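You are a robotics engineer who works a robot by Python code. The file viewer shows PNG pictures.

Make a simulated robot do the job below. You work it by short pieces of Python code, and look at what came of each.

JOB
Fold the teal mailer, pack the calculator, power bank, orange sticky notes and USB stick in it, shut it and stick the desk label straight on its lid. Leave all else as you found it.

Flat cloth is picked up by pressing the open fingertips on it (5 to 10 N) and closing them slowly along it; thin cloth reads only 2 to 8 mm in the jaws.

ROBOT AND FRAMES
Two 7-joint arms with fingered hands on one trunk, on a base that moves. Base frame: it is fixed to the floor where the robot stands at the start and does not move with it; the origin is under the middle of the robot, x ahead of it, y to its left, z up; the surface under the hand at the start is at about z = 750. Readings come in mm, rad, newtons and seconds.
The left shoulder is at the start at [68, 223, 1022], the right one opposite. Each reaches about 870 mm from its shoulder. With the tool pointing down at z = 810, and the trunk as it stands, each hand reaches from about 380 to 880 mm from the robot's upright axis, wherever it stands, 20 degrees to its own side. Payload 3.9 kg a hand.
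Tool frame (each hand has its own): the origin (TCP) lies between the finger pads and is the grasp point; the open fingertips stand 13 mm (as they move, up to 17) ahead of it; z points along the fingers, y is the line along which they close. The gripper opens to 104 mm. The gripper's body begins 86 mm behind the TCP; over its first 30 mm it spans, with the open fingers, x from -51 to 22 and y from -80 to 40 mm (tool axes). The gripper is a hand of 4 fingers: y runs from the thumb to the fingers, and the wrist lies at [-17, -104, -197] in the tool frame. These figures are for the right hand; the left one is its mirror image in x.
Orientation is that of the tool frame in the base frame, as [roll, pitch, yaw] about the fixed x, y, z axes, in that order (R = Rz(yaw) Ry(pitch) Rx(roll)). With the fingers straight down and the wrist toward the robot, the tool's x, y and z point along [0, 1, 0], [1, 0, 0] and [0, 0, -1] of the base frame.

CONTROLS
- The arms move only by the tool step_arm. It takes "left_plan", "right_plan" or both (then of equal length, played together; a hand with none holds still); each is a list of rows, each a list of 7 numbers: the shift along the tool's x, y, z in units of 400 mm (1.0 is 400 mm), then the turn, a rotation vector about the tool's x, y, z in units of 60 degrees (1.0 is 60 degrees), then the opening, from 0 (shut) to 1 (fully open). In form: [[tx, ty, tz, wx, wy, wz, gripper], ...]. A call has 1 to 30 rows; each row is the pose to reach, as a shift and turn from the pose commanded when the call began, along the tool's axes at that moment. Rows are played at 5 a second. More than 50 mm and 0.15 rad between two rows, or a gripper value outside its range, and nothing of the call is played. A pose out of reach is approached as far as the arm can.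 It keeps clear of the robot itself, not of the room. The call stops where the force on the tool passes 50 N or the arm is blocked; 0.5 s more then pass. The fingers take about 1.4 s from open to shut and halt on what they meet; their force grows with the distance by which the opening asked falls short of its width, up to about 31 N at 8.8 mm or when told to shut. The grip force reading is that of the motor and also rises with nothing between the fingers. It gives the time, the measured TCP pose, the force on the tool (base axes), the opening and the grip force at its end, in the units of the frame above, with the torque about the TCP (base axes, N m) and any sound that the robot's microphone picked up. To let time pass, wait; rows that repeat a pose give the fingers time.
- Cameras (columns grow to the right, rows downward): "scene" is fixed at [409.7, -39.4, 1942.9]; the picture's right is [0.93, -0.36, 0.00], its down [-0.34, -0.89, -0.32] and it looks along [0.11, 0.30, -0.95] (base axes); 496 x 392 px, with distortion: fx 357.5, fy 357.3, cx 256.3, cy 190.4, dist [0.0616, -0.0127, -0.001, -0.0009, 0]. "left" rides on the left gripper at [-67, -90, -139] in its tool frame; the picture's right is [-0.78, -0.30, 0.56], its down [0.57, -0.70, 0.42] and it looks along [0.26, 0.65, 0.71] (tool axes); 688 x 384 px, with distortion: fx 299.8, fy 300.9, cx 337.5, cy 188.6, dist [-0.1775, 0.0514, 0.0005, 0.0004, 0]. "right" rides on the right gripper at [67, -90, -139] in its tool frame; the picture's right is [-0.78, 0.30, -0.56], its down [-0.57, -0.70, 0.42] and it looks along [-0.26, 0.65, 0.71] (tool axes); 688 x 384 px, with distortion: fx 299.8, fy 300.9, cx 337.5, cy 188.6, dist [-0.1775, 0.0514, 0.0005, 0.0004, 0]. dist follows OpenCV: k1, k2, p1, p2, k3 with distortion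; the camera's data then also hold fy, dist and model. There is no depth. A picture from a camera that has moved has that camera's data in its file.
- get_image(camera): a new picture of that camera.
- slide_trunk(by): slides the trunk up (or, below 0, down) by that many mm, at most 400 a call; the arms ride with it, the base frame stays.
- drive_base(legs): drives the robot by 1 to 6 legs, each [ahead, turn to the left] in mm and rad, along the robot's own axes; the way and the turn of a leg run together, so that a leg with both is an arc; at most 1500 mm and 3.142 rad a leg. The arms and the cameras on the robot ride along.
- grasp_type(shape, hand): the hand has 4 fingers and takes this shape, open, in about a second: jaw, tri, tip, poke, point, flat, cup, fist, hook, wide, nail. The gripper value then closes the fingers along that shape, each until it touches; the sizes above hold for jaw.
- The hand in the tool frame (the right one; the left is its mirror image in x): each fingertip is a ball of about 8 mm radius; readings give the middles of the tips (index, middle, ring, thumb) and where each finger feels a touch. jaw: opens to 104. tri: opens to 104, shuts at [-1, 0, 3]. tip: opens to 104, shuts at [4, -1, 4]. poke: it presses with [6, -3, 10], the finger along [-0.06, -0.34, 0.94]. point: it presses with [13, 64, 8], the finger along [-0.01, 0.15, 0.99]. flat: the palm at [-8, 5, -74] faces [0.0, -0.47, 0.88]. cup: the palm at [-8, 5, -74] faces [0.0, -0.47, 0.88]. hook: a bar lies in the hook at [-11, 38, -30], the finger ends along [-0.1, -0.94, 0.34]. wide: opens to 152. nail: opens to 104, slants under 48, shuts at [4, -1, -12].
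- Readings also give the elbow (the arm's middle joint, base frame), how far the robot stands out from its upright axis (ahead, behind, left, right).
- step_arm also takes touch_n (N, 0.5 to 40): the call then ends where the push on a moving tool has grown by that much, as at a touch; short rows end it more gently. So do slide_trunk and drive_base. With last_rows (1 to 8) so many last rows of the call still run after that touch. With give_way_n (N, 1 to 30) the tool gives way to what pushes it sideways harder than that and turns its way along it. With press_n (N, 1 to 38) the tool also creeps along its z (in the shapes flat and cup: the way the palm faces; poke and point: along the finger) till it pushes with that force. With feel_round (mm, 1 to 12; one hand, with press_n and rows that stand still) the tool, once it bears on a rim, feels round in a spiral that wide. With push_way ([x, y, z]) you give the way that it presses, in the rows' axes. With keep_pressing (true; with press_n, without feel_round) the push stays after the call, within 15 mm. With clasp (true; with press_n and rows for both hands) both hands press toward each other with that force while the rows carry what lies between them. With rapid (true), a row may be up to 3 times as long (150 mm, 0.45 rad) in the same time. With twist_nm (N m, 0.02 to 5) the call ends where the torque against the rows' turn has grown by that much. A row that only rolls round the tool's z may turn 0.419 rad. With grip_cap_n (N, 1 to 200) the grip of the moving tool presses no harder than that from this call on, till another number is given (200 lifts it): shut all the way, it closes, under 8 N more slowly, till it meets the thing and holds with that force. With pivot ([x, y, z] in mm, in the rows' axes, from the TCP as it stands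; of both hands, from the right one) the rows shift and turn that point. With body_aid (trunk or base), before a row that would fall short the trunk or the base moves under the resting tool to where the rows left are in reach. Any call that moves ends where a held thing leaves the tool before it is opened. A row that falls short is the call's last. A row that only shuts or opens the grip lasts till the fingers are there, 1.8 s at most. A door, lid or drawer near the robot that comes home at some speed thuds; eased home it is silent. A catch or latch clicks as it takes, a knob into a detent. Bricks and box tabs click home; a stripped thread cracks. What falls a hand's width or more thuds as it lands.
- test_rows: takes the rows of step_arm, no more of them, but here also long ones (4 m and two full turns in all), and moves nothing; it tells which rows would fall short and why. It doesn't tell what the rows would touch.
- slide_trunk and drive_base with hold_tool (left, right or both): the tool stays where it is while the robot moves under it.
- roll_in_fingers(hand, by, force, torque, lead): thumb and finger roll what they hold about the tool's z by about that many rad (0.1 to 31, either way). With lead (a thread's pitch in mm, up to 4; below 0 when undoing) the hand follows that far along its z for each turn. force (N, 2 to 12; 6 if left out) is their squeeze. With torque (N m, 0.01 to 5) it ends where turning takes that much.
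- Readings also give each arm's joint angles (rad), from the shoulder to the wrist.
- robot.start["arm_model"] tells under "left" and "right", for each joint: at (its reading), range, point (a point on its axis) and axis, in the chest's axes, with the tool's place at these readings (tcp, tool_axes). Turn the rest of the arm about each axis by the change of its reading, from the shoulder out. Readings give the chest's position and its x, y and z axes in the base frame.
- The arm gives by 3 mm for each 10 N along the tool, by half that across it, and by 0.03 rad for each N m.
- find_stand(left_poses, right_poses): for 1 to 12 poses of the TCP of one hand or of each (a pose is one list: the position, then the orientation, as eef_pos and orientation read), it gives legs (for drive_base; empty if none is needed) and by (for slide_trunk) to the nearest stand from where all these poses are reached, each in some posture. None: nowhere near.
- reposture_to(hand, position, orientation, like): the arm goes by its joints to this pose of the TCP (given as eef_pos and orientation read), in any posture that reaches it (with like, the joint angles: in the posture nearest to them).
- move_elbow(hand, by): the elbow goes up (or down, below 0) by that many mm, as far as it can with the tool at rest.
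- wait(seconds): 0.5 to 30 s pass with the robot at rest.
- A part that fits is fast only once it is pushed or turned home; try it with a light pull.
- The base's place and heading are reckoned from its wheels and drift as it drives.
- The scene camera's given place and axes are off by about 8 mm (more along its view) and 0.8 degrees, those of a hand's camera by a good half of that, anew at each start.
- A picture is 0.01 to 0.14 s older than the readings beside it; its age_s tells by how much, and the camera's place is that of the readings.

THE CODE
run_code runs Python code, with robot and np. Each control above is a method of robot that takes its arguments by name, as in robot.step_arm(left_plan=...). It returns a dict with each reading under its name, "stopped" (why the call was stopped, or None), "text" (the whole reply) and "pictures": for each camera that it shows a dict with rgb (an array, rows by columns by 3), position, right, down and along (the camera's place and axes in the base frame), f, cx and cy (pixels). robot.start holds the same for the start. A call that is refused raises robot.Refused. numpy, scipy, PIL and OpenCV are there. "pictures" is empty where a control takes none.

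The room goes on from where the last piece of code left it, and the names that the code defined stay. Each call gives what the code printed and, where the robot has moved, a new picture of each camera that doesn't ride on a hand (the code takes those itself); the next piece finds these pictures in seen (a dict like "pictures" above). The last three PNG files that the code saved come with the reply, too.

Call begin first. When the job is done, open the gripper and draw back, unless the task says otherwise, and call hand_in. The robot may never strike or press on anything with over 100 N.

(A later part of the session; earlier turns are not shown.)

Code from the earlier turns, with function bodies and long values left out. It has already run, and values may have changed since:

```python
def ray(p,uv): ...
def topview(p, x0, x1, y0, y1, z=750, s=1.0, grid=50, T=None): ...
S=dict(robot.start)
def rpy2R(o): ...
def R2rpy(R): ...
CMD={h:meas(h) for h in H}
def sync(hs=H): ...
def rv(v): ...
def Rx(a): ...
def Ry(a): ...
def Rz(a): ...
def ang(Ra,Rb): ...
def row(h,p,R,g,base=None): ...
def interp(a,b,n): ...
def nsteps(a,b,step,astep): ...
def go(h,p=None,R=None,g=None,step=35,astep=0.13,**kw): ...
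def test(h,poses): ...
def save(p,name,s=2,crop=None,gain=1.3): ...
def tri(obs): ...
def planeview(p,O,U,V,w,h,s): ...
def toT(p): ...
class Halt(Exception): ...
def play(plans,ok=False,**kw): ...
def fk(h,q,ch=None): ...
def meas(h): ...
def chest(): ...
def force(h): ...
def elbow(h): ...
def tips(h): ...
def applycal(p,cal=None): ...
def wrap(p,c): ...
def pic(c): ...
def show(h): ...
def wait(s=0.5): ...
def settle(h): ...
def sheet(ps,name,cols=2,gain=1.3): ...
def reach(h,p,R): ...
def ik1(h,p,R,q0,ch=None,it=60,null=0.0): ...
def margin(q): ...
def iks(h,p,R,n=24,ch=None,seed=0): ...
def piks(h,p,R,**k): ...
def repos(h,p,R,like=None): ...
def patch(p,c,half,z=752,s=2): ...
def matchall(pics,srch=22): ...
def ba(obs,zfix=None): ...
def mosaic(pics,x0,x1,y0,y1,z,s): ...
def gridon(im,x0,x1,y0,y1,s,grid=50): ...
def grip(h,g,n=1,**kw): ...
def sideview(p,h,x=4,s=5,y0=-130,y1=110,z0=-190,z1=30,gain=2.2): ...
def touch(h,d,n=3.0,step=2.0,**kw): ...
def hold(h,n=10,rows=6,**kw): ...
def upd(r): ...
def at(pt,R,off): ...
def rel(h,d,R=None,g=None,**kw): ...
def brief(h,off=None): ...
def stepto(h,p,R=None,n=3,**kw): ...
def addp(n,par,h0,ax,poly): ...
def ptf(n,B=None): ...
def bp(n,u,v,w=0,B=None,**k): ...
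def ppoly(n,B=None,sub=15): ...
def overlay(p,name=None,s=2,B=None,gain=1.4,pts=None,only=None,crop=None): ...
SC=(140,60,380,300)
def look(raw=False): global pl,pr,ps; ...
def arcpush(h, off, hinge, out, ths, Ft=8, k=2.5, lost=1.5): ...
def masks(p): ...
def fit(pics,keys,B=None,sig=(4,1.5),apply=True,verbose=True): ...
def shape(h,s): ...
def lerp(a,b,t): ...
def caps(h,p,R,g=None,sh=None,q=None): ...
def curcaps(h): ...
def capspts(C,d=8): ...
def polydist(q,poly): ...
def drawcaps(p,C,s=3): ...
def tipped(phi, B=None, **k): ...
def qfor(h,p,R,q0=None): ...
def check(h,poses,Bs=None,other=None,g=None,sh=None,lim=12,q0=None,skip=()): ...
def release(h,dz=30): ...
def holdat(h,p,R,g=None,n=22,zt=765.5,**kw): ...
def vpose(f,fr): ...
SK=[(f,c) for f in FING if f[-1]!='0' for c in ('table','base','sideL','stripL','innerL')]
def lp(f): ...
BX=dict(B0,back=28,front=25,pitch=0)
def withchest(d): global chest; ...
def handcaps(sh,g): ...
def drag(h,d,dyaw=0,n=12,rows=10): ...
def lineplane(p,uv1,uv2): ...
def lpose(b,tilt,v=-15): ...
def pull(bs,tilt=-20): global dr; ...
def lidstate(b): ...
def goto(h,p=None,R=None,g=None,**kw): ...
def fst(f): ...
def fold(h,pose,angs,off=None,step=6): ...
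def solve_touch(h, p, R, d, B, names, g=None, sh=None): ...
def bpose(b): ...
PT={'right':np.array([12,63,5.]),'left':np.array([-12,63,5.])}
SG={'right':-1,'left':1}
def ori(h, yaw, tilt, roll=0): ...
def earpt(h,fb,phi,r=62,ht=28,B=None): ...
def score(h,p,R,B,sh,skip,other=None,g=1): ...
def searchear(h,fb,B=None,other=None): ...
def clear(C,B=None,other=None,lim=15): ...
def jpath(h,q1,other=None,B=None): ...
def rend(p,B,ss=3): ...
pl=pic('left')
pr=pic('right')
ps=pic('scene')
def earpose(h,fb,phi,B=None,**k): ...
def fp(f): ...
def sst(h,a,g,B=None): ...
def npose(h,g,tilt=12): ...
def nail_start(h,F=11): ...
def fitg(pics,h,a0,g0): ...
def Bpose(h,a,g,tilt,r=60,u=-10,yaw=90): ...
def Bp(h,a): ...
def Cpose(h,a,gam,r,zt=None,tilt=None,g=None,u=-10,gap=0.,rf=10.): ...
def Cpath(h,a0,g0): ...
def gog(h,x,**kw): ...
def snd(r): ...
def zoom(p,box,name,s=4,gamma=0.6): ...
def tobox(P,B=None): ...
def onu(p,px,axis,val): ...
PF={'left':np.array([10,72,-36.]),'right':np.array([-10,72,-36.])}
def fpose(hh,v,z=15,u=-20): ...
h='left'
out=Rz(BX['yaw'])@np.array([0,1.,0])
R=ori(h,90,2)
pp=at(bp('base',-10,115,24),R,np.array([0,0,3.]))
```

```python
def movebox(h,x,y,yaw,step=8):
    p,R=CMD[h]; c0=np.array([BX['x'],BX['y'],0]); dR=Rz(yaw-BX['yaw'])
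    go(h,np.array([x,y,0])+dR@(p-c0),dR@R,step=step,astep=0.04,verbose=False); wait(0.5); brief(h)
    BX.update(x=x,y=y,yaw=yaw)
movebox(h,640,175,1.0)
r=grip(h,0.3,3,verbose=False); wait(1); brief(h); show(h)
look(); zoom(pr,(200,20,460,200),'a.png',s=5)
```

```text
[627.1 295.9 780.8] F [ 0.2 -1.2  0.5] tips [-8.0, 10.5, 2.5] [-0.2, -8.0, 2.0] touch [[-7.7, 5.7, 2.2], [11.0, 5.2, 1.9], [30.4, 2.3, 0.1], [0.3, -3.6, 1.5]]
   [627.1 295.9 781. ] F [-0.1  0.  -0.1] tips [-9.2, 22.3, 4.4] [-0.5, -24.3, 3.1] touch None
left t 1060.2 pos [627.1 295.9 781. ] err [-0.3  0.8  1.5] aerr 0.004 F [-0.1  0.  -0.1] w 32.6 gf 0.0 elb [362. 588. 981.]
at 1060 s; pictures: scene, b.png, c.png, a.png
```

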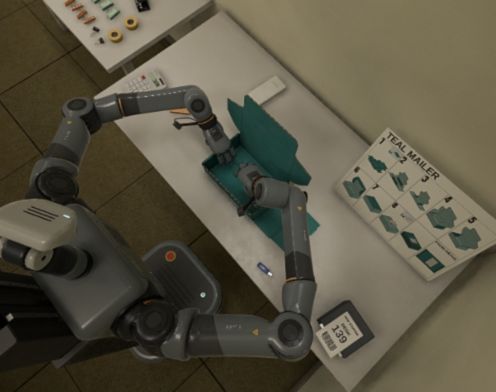

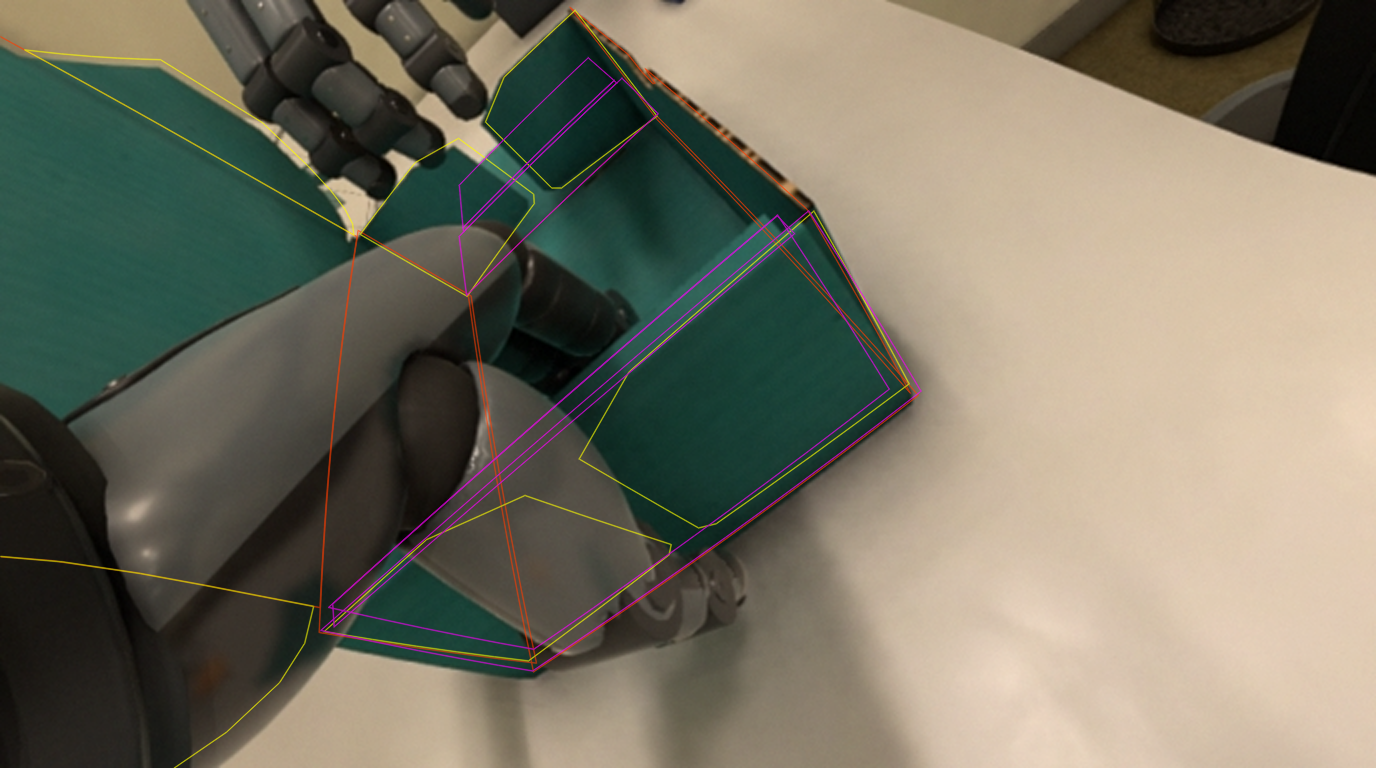

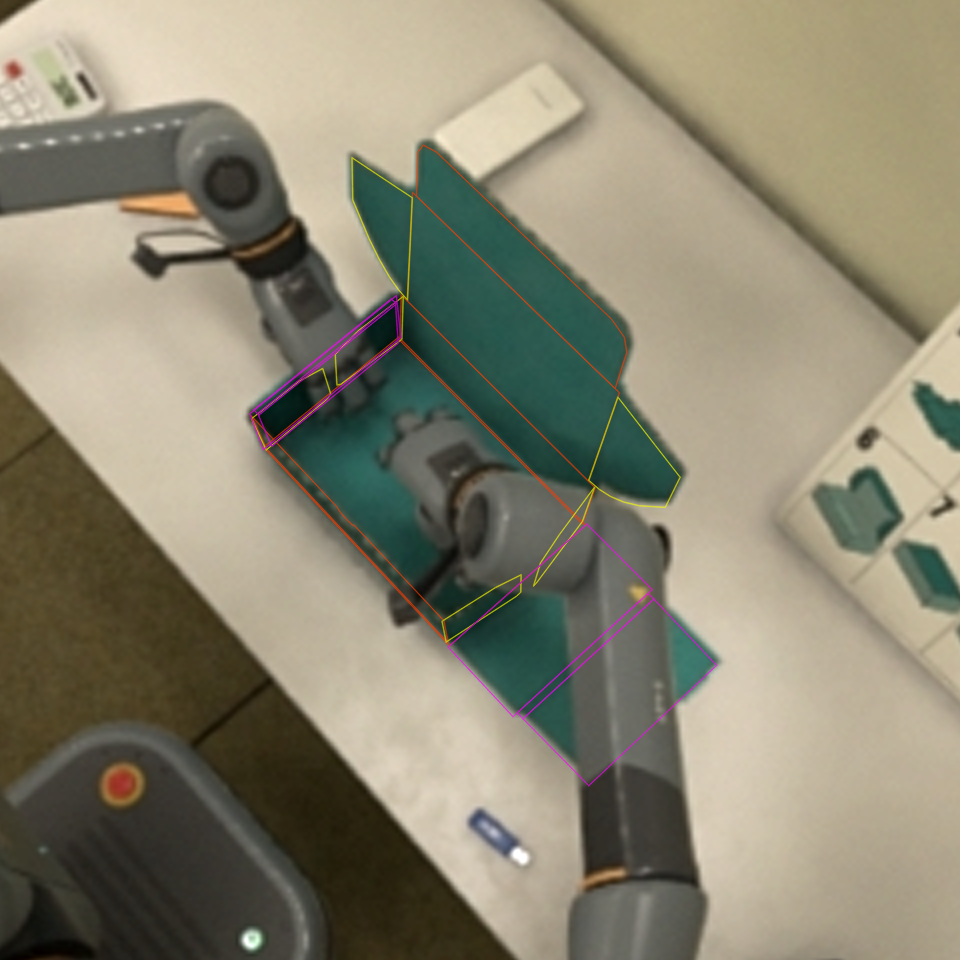

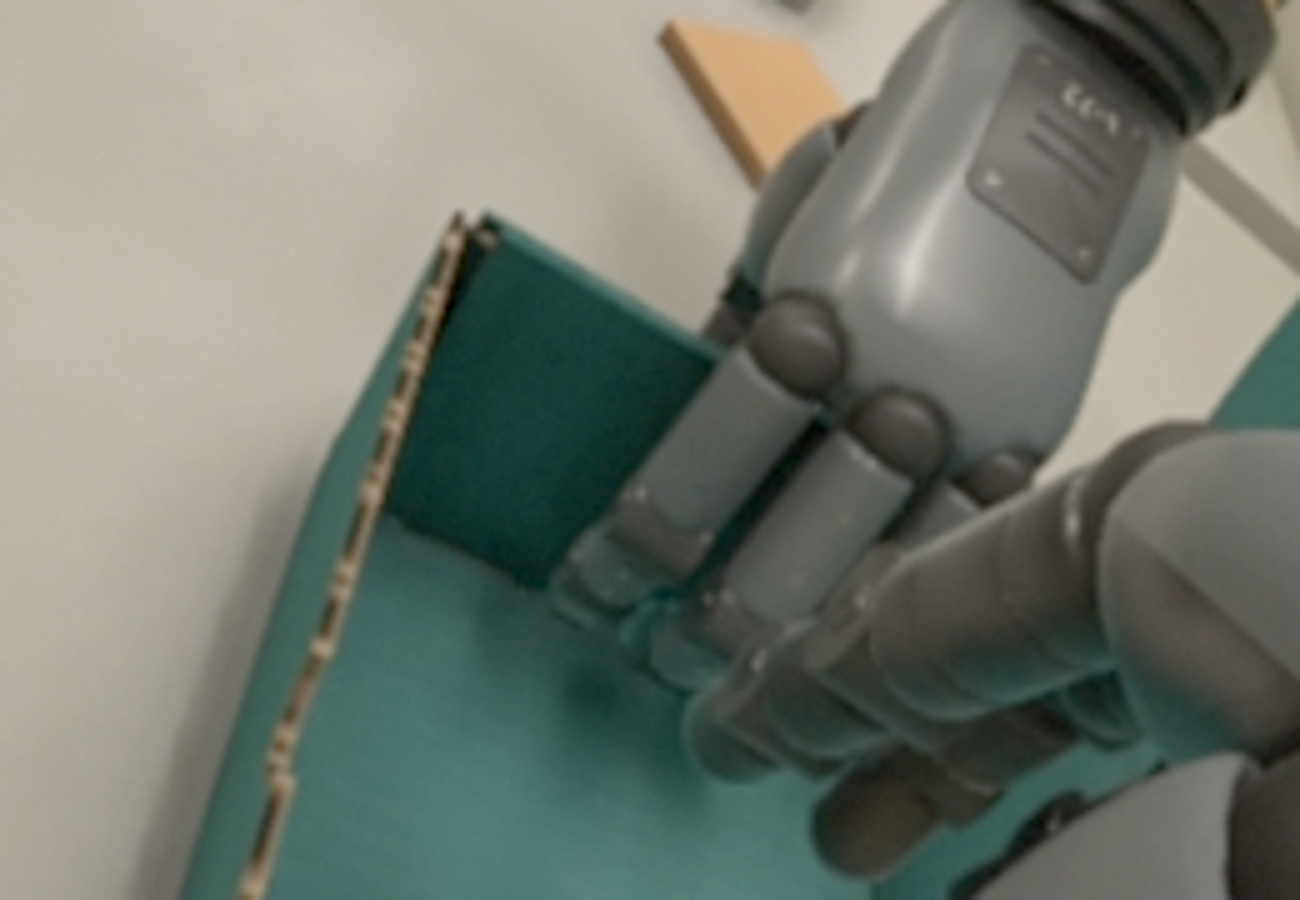

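```python
grip(h,0.6,1,verbose=False,grip_cap_n=200); rel(h,[0,0,100],step=15,verbose=False)
goto(h,bp('base',-10,190,190),ori(h,90,20))
BX.update(sideL=90,stripL=88,innerL=92)
Rr=ori('right',74,4); prr=bp('base',8,25,45)
check('right',[(prr,Rr)],BX,curcaps('left'),g=1,lim=25)
goto('right',prr+[0,0,60],Rr); goto('right',prr,Rr,step=15)
look(); zoom(pr,(160,0,520,200),'a.png',s=4)
```

```text
resync left [-0.6  2.   3.3]
0 [648. 200. 798.] ik 0 m 0.53 [(17, 'ring2', 'back'), (18, 'ring1', 'back'), (20, 'index1', 'innerL'), (21, 'index2', 'innerL'), (21, 'j6', 'dustR'), (21, 'ring0', 'back'), (21, 'ring0', 'lid')]
resync right [-1.9  1.5  3.2]
at 1070 s; pictures: scene, b.png, c.png, a.png
```

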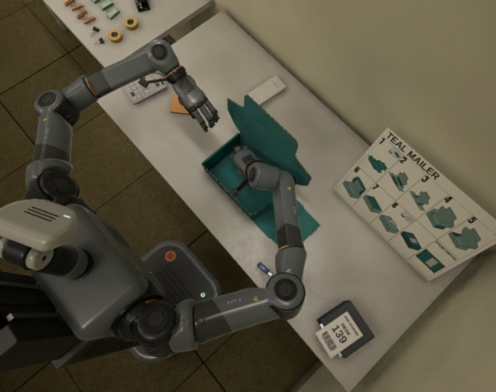

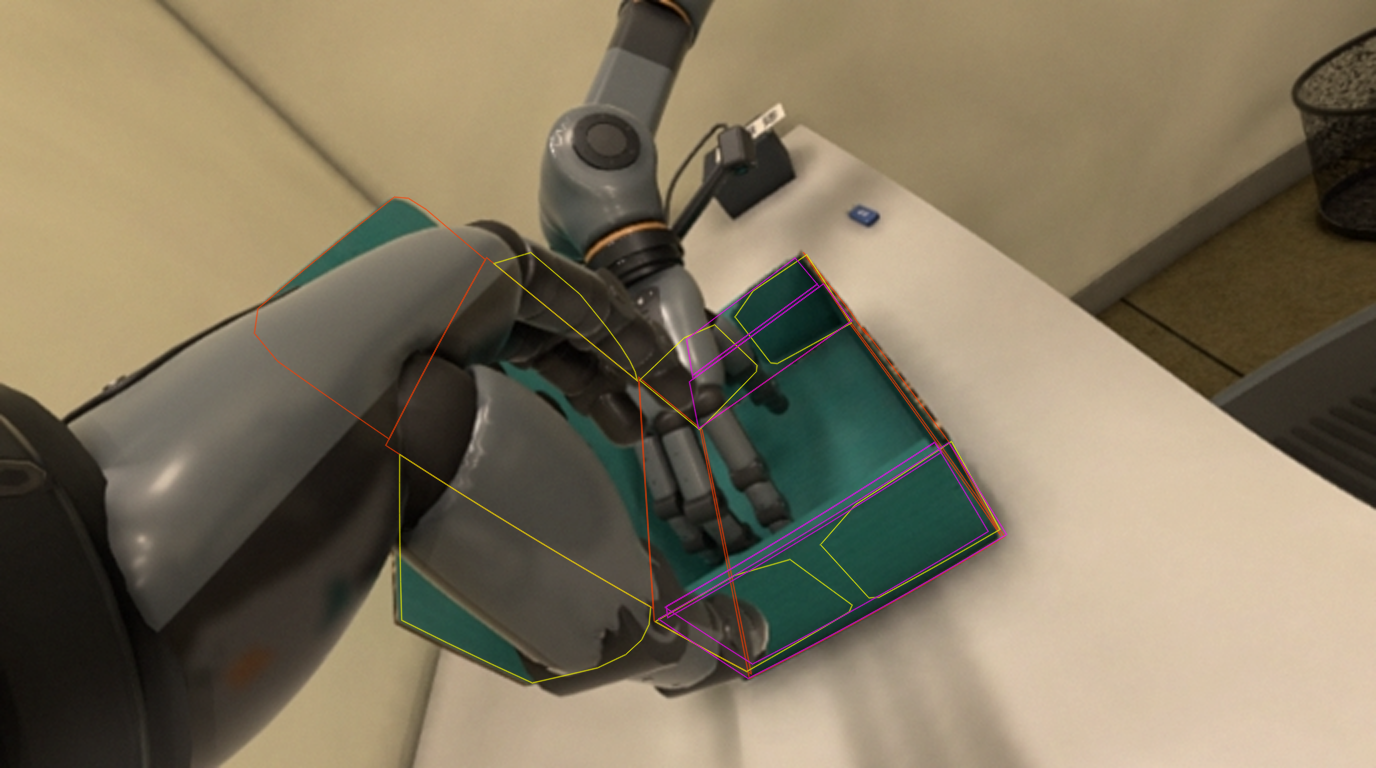

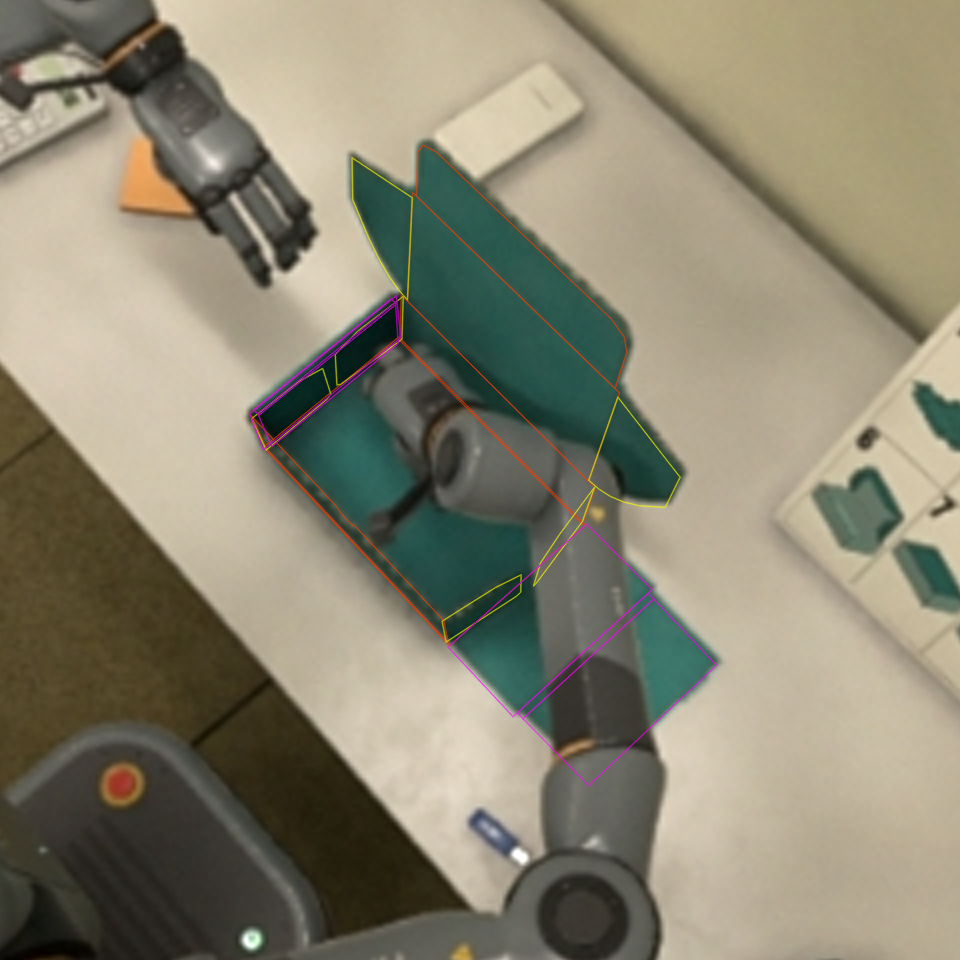

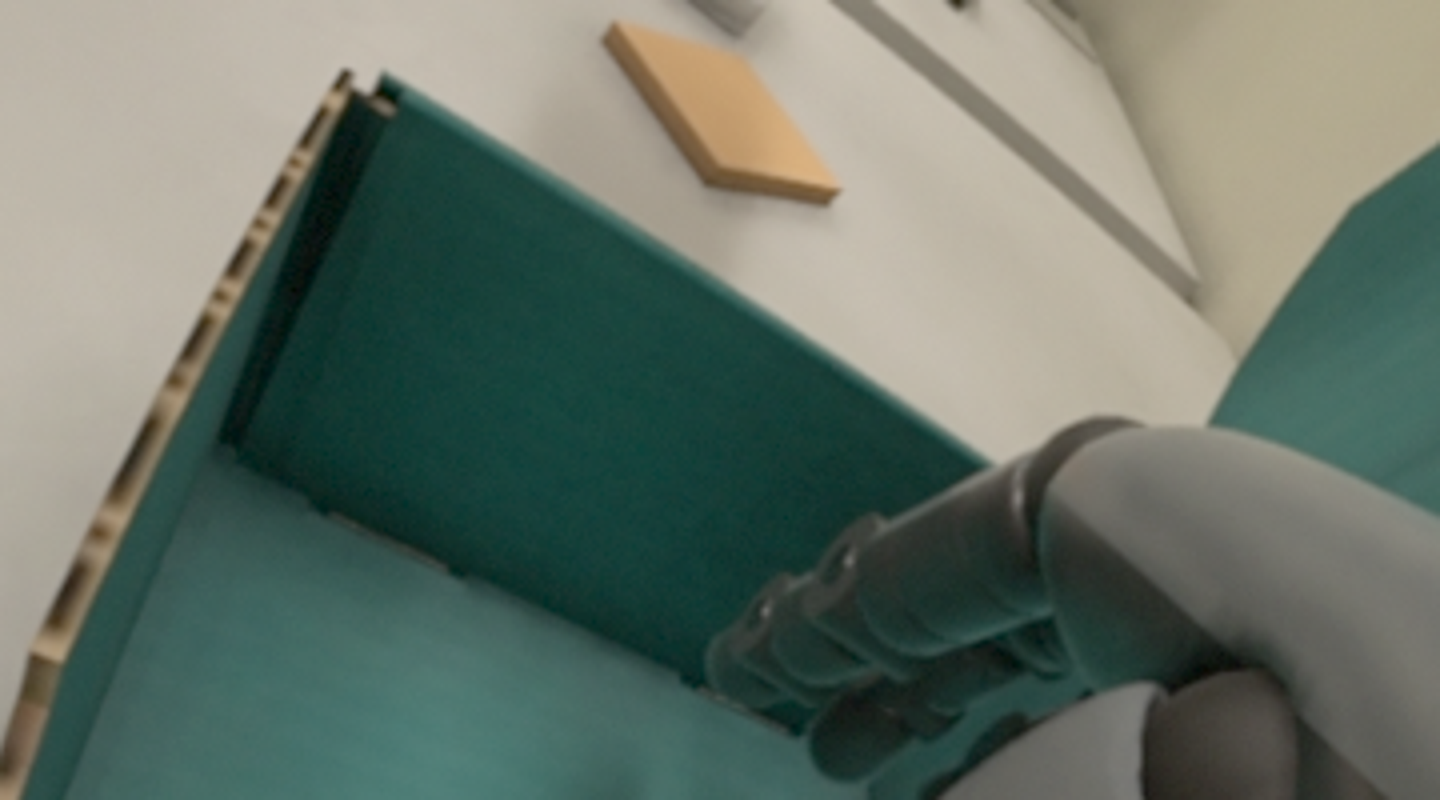

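```python
goto('right',bp('base',8,-15,55),Rr,step=15)
def toppress(h,n=30,u=0,v=121):
    Rf=ori(h,90,32); pf=at(bp('base',u,SG[h]*v,82),Rf,PF[h])
    goto(h,pf+[0,0,70],Rf); goto(h,pf+[0,0,14],Rf,step=15)
    touch(h,[0,0,-24],n=3,step=1.2,verbose=False); brief(h,PF[h]); p0=CMD[h][0].copy()
    for i in range(14):
        r=stepto(h,CMD[h][0]+[0,0,-2.],n=2); print(i,tobox(meas(h)[0]+meas(h)[1]@PF[h]).round(1),force(h).round(1))
        if force(h)[2]>n: break
    wait(0.5); pq=pic('right' if h=='left' else 'left')
    go(h,p0+[0,0,30],step=6,verbose=False); wait(0.5); show(h)
    return pq
shape(h,'flat'); sync([h])
pq=toppress(h)
look(); zoom(pr,(160,0,520,200),'a.png',s=4); zoom(pq,(160,0,520,200),'b.png',s=4)
```

```text
STOPPED: stopped in row 16 (left hand): the force on the tool changed by as much as was asked; the commanded pose now lies on the row's line, as far along as the tool got
   [639.  295.1 834.6] F [0.1 0.1 3.1] tips [-17.1, 96.3, -24.5] [-42.5, 54.3, -45.7] touch [[-15.3, 73.8, -36.2], None, [37.0, 74.1, -36.3], None]
0 [  1.7 121.1  81. ] [-0.5  0.2  4.6]
1 [  1.8 119.9  80.3] [-0.6 -0.5  4.7]
2 [  2.1 120.   80.2] [ 0.3 -1.   6.8]
>> heard: click, click
3 [  1.3 119.   80.4] [-0.2 -0.7 10.5]
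4 [  1.2 119.1  80. ] [-0.3 -2.  12.9]
5 [  1.1 121.   78.6] [-0.7 -0.5 14. ]
6 [  1.2 120.8  78.7] [ 0.6 -0.7 18.4]
7 [  1.  121.1  79.5] [ 0.6 -0.5 20.7]
8 [  1.3 120.7  78.7] [ 0.2 -2.  21.8]
9 [  1.2 120.9  78.9] [ 0.5 -2.  24.1]
10 [  1.9 119.5  78.9] [ 0.8 -1.6 27.5]
11 [  1.6 122.2  78.1] [ 0.3 -2.1 28.7]
12 [  1.5 119.6  77. ] [ 1.2 -2.  31.7]
left t 1094.4 pos [627.7 336.  794.9] err [-0.8 -0.  -0.5] aerr 0.009 F [-0.6 -0.4  0.5] w 0.2 gf 0.1 elb [307. 596. 930.]
at 1094 s; pictures: scene, c.png, a.png, b.png
```

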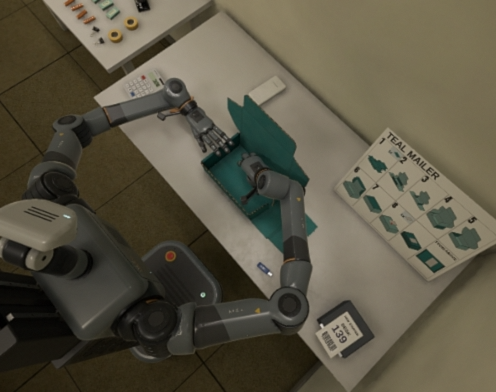

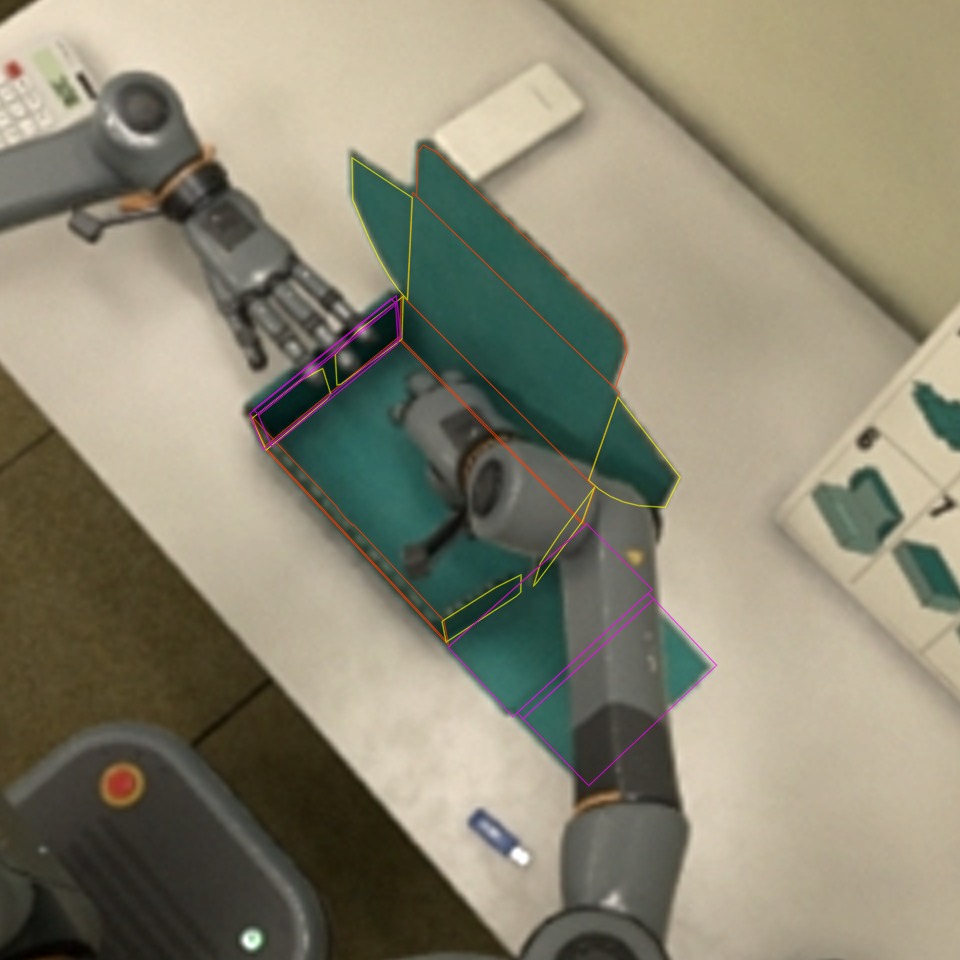

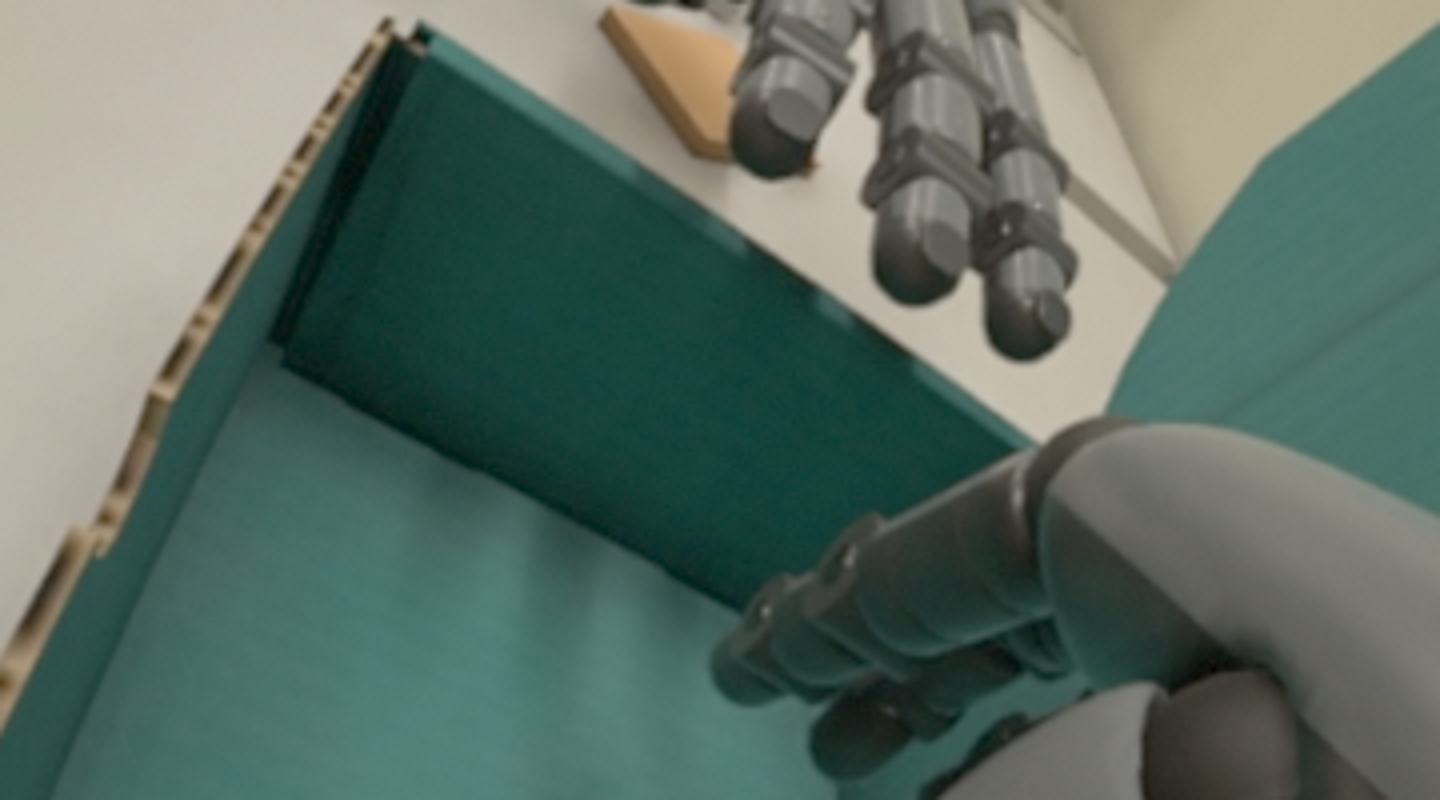

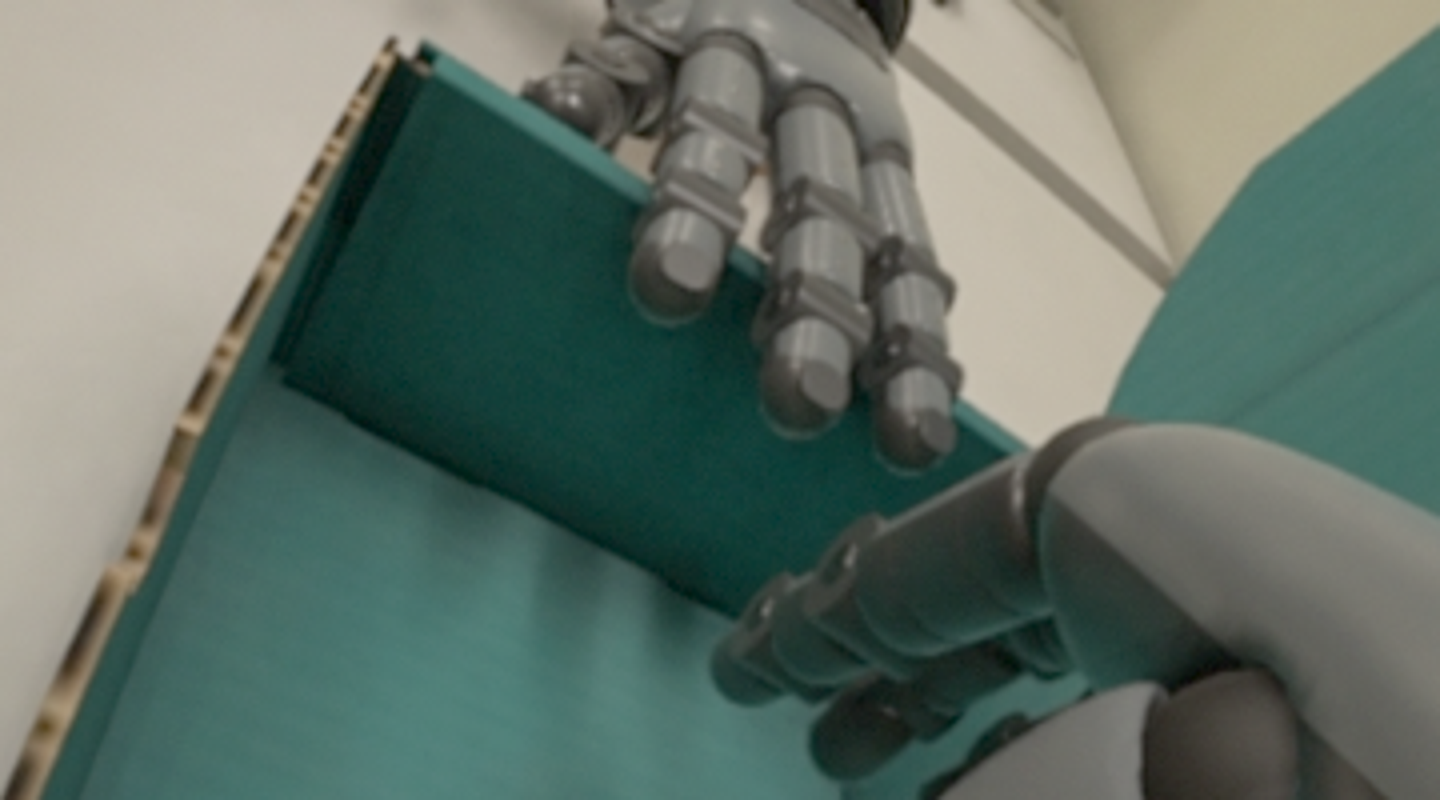

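```python
BX.update(sideL=90,stripL=90,innerL=90)
goto('left',CMD['left'][0]+[0,10,90])
goto('right',CMD['right'][0]+[-15,-20,90],step=20)
goto('right',bp('base',-10,-200,170),ori('right',80,12))
shape('left','jaw'); sync(['left'])
goto('left',bp('base',0,60,150),ori('left',74,0))
look()
B=fit([pl,pr,ps],['x','y','yaw','front','back','lid','earFR','earBR'],sig=(3,1.2))
overlay(pr,'a.png'); overlay(pl,'b.png'); overlay(ps,'c.png',s=4,crop=SC)
print(S['left_joint angles'],S['right_joint angles'],elbow('left'),elbow('right'))
```

```text
resync right [ 2.7 -1.1 -2.4]
{'x': np.float64(639.5), 'y': np.float64(179.4), 'yaw': np.float64(-0.0), 'front': np.float64(87.5), 'back': np.float64(86.0), 'lid': np.float64(-1.2), 'earFR': np.float64(79.4), 'earBR': np.float64(77.6)} sens [ 6.4  5.   6.   5.6 19.3 15.3  0.   0.7]
[1.107, 1.084, -0.946, 1.614, -1.295, 1.121, 2.512] [1.065, 1.477, -1.133, 1.655, -0.67, 1.04, 1.869] [ 391.181  580.252 1047.   ] [ 317.277 -324.994 1095.8  ]
at 1104 s; pictures: scene, a.png, b.png, c.png
```

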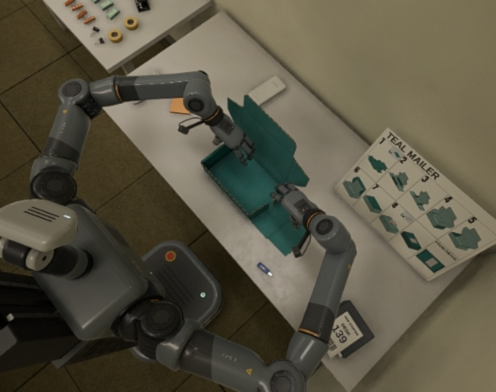

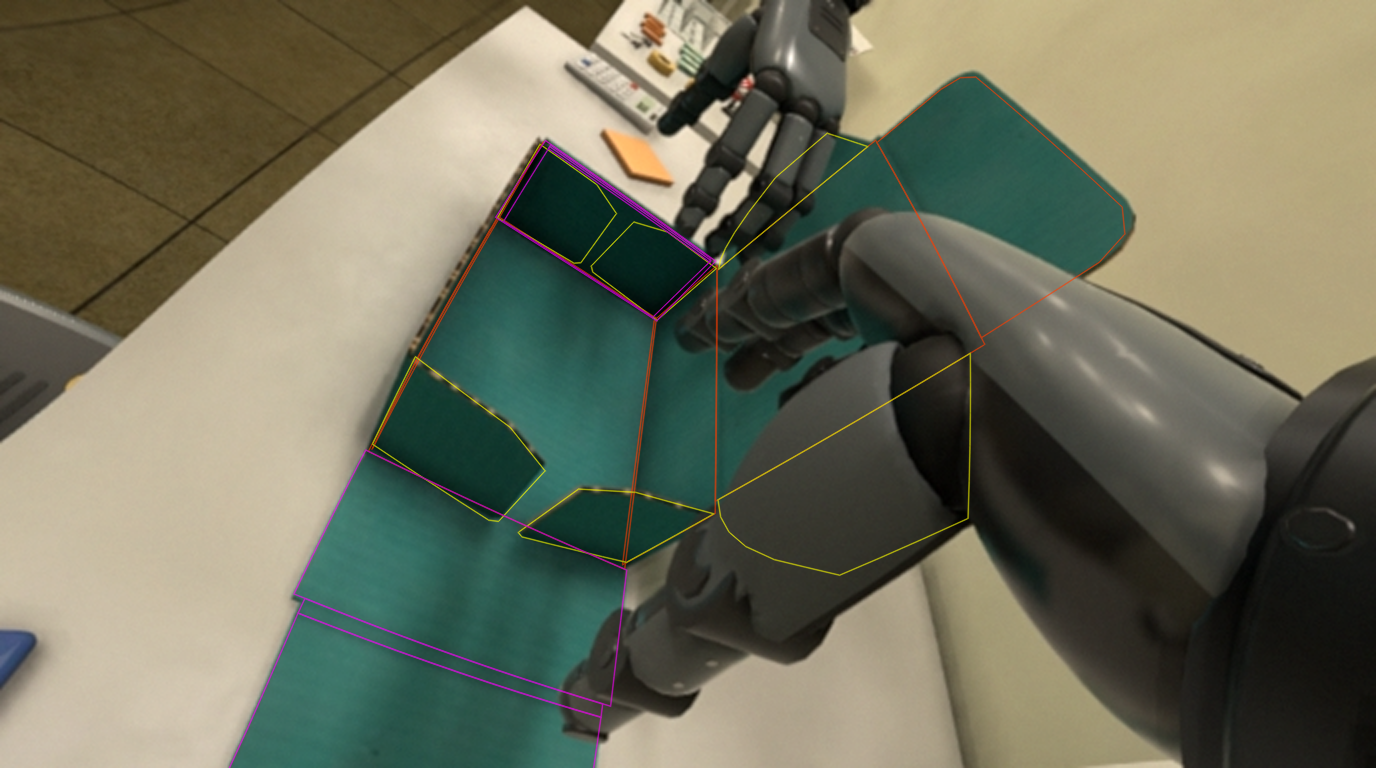

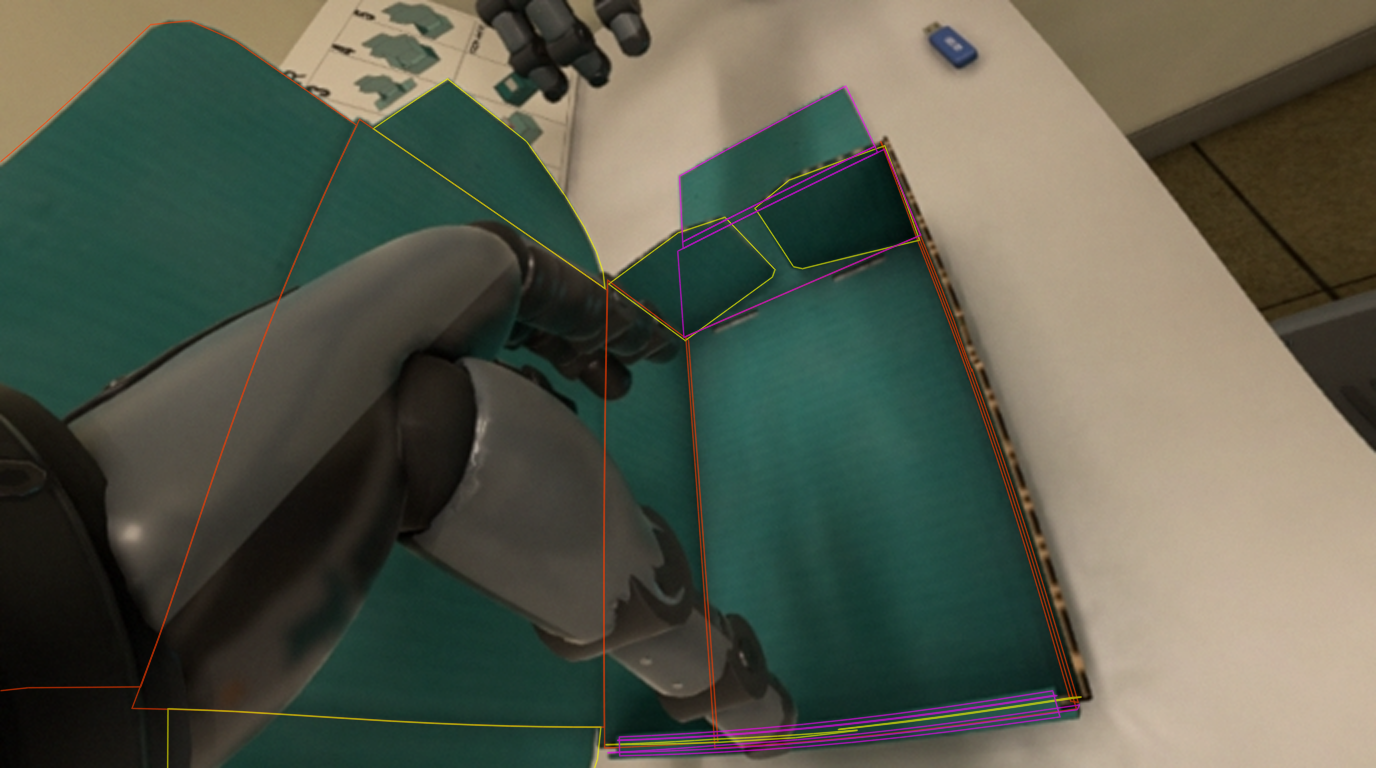

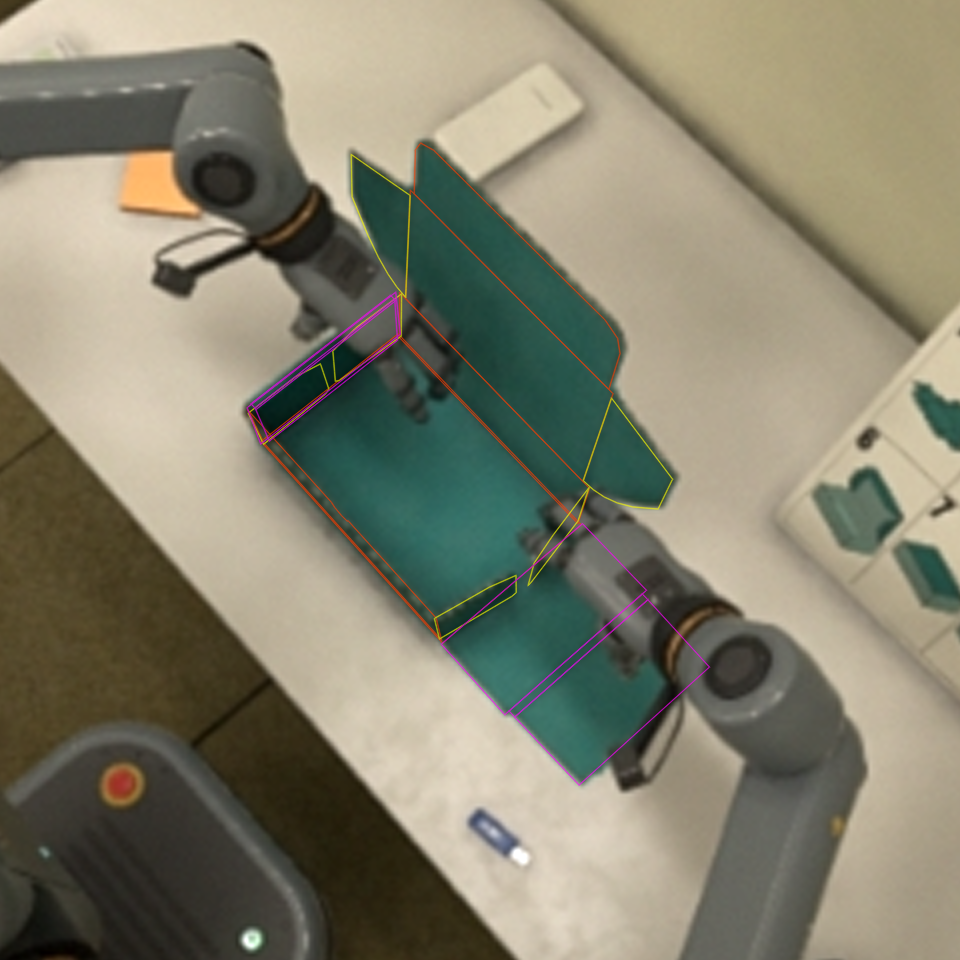

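```python
pL=bp('base',0,34,0); RL=ori('left',74,0)
check('left',[(pL+[0,0,12],RL)],BX,None,g=0.95,lim=22,skip=SK)
holdat('left',pL,RL,g=0.95,n=28)
CL=curcaps('left')
for fb in 'FB':
    ph=[62,80,100,115,130,135]
    check('right',[earpose('right',fb,f) for f in ph],[dict(BX,**{'ear'+fb+'R':max(f,78)}) for f in ph],CL,g=1,sh='point',lim=14,skip=[('index2','ear'+fb+'R'),('index1','ear'+fb+'R')])
```

```text
0 [640. 213. 764.] ik 0 m 0.61 []
STOPPED: stopped in row 8 (left hand): the force on the tool changed by as much as was asked; the commanded pose now lies on the row's line, as far along as the tool got
left t 1111.7 pos [639.2 211.  763.7] err [0. 0. 0.] aerr 0.000 F [-3.4  5.2 28.9] w 92.4 gf 0.0 elb [388. 562. 985.]
  touch [None, [8.1, 58.1, 12.3], None, [-0.5, -61.7, 7.9]]
0 [599. -71. 766.] ik 0 m 0.72 []
1 [609. -53. 767.] ik 0 m 0.77 []
2 [614. -32. 767.] ik 0 m 0.80 []
3 [613. -16. 767.] ik 0 m 0.81 []
4 [607.  -2. 767.] ik 0 m 0.80 []
5 [605.   2. 766.] ik 0 m 0.80 []
0 [691. -65. 765.] ik 0 m 0.72 []
1 [677. -49. 765.] ik 0 m 0.86 []
2 [668. -28. 766.] ik 0 m 1.00 []
3 [667. -12. 765.] ik 0 m 1.09 []
4 [669.   3. 765.] ik 0 m 1.10 []
5 [671.   8. 765.] ik 0 m 1.09 []
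at 1112 s; pictures: scene
```

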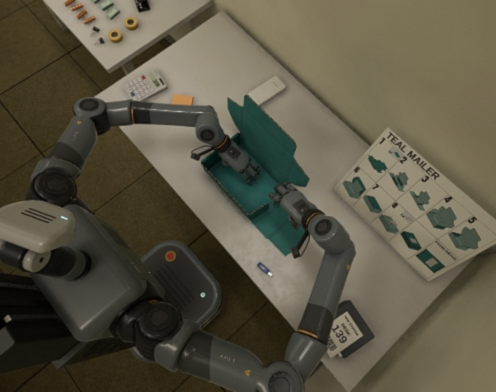

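```python
B0=dict(BX)
for fb in 'FB':
    ph=[62,80,100,115,130,135]
    check('right',[earpose('right',fb,f) for f in ph],[dict(BX,**{'ear'+fb+'R':max(f,78)}) for f in ph],CL,g=1,sh='point',lim=14,skip=[('index2','ear'+fb+'R'),('index1','ear'+fb+'R')])
h='right'; shape(h,'point'); sync([h])
p,R=earpose(h,'F',62); goto(h,p+[0,-10,110],R); goto(h,p,R,step=15)
fold(h,lambda f:earpose(h,'F',f),[80,95,110,122,130],PT[h])
fold(h,lambda f:earpose(h,'F',f),[110,85,66],PT[h])
look()
```

```text
0 [594. -41. 765.] ik 0 m 0.67 []
1 [606. -24. 765.] ik 0 m 0.73 []
2 [612.  -3. 765.] ik 0 m 0.78 []
3 [612.  13. 765.] ik 0 m 0.79 [(8, 'ring0', 'earBR'), (8, 'ring1', 'earBR'), (12, 'middle0', 'earBR'), (12, 'middle1', 'earBR')]
4 [608.  28. 765.] ik 0 m 0.79 [(-3, 'ring0', 'earBR'), (-3, 'ring1', 'earBR'), (12, 'index0', 'earFR')]
5 [606.  32. 765.] ik 0 m 0.79 [(-1, 'ring0', 'earBR'), (0, 'ring1', 'earBR'), (11, 'index0', 'earFR')]
0 [685. -41. 764.] ik 0 m 0.79 []
1 [673. -24. 764.] ik 0 m 0.92 []
2 [665.  -3. 765.] ik 0 m 1.05 []
3 [665.  13. 764.] ik 0 m 1.11 [(9, 'thumb2', 'earFR'), (14, 'thumb1', 'earFR')]
4 [668.  28. 764.] ik 0 m 1.08 [(11, 'thumb1', 'earFR'), (12, 'palm', 'dustR'), (13, 'thumb2', 'earFR')]
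5 [670.  33. 764.] ik 0 m 1.07 [(9, 'palm', 'dustR'), (14, 'thumb1', 'earFR')]
resync right [ 4.   0.4 -2.5]
80    [617.5  36.4 782.1] F [ 0.  -0.4 -0.3] tips [12.7, 63.5, -0.5] [17.7, 30.4, -25.6] touch None
95    [620.5  52.1 782.6] F [-0.4  0.1  0.4] tips [12.7, 63.5, -0.5] [17.7, 30.4, -25.6] touch None
110    [619.   69.2 781.7] F [ 0.5 -0.8 -1.3] tips [13.0, 61.4, -0.2] [17.7, 30.4, -25.6] touch [[18.4, 67.7, 5.8], None, None, None]
122    [614.6  81.1 781.1] F [ 1.1 -1.1  0.1] tips [13.2, 63.1, 0.8] [17.7, 30.4, -25.6] touch [[17.8, 69.9, 6.4], None, None, None]
130    [610.9  87.4 783.4] F [ 0.7 -1.1 -0.2] tips [12.9, 63.7, -0.6] [17.7, 30.4, -25.6] touch [[17.4, 70.2, 5.2], None, None, None]
110    [619.1  68.6 783. ] F [-0.  -0.6  0.4] tips [12.8, 61.9, -0.3] [17.7, 30.4, -25.6] touch None
85    [617.4  41.5 781.9] F [-0.7 -0.6 -0.2] tips [13.2, 63.4, 0.1] [17.7, 30.4, -25.6] touch None
66    [609.7  22.6 782.7] F [ 0.1 -0.5 -0.6] tips [13.2, 63.4, 0.1] [17.7, 30.4, -25.6] touch None
at 1131 s; pictures: scene, a.png, b.png, c.png
```

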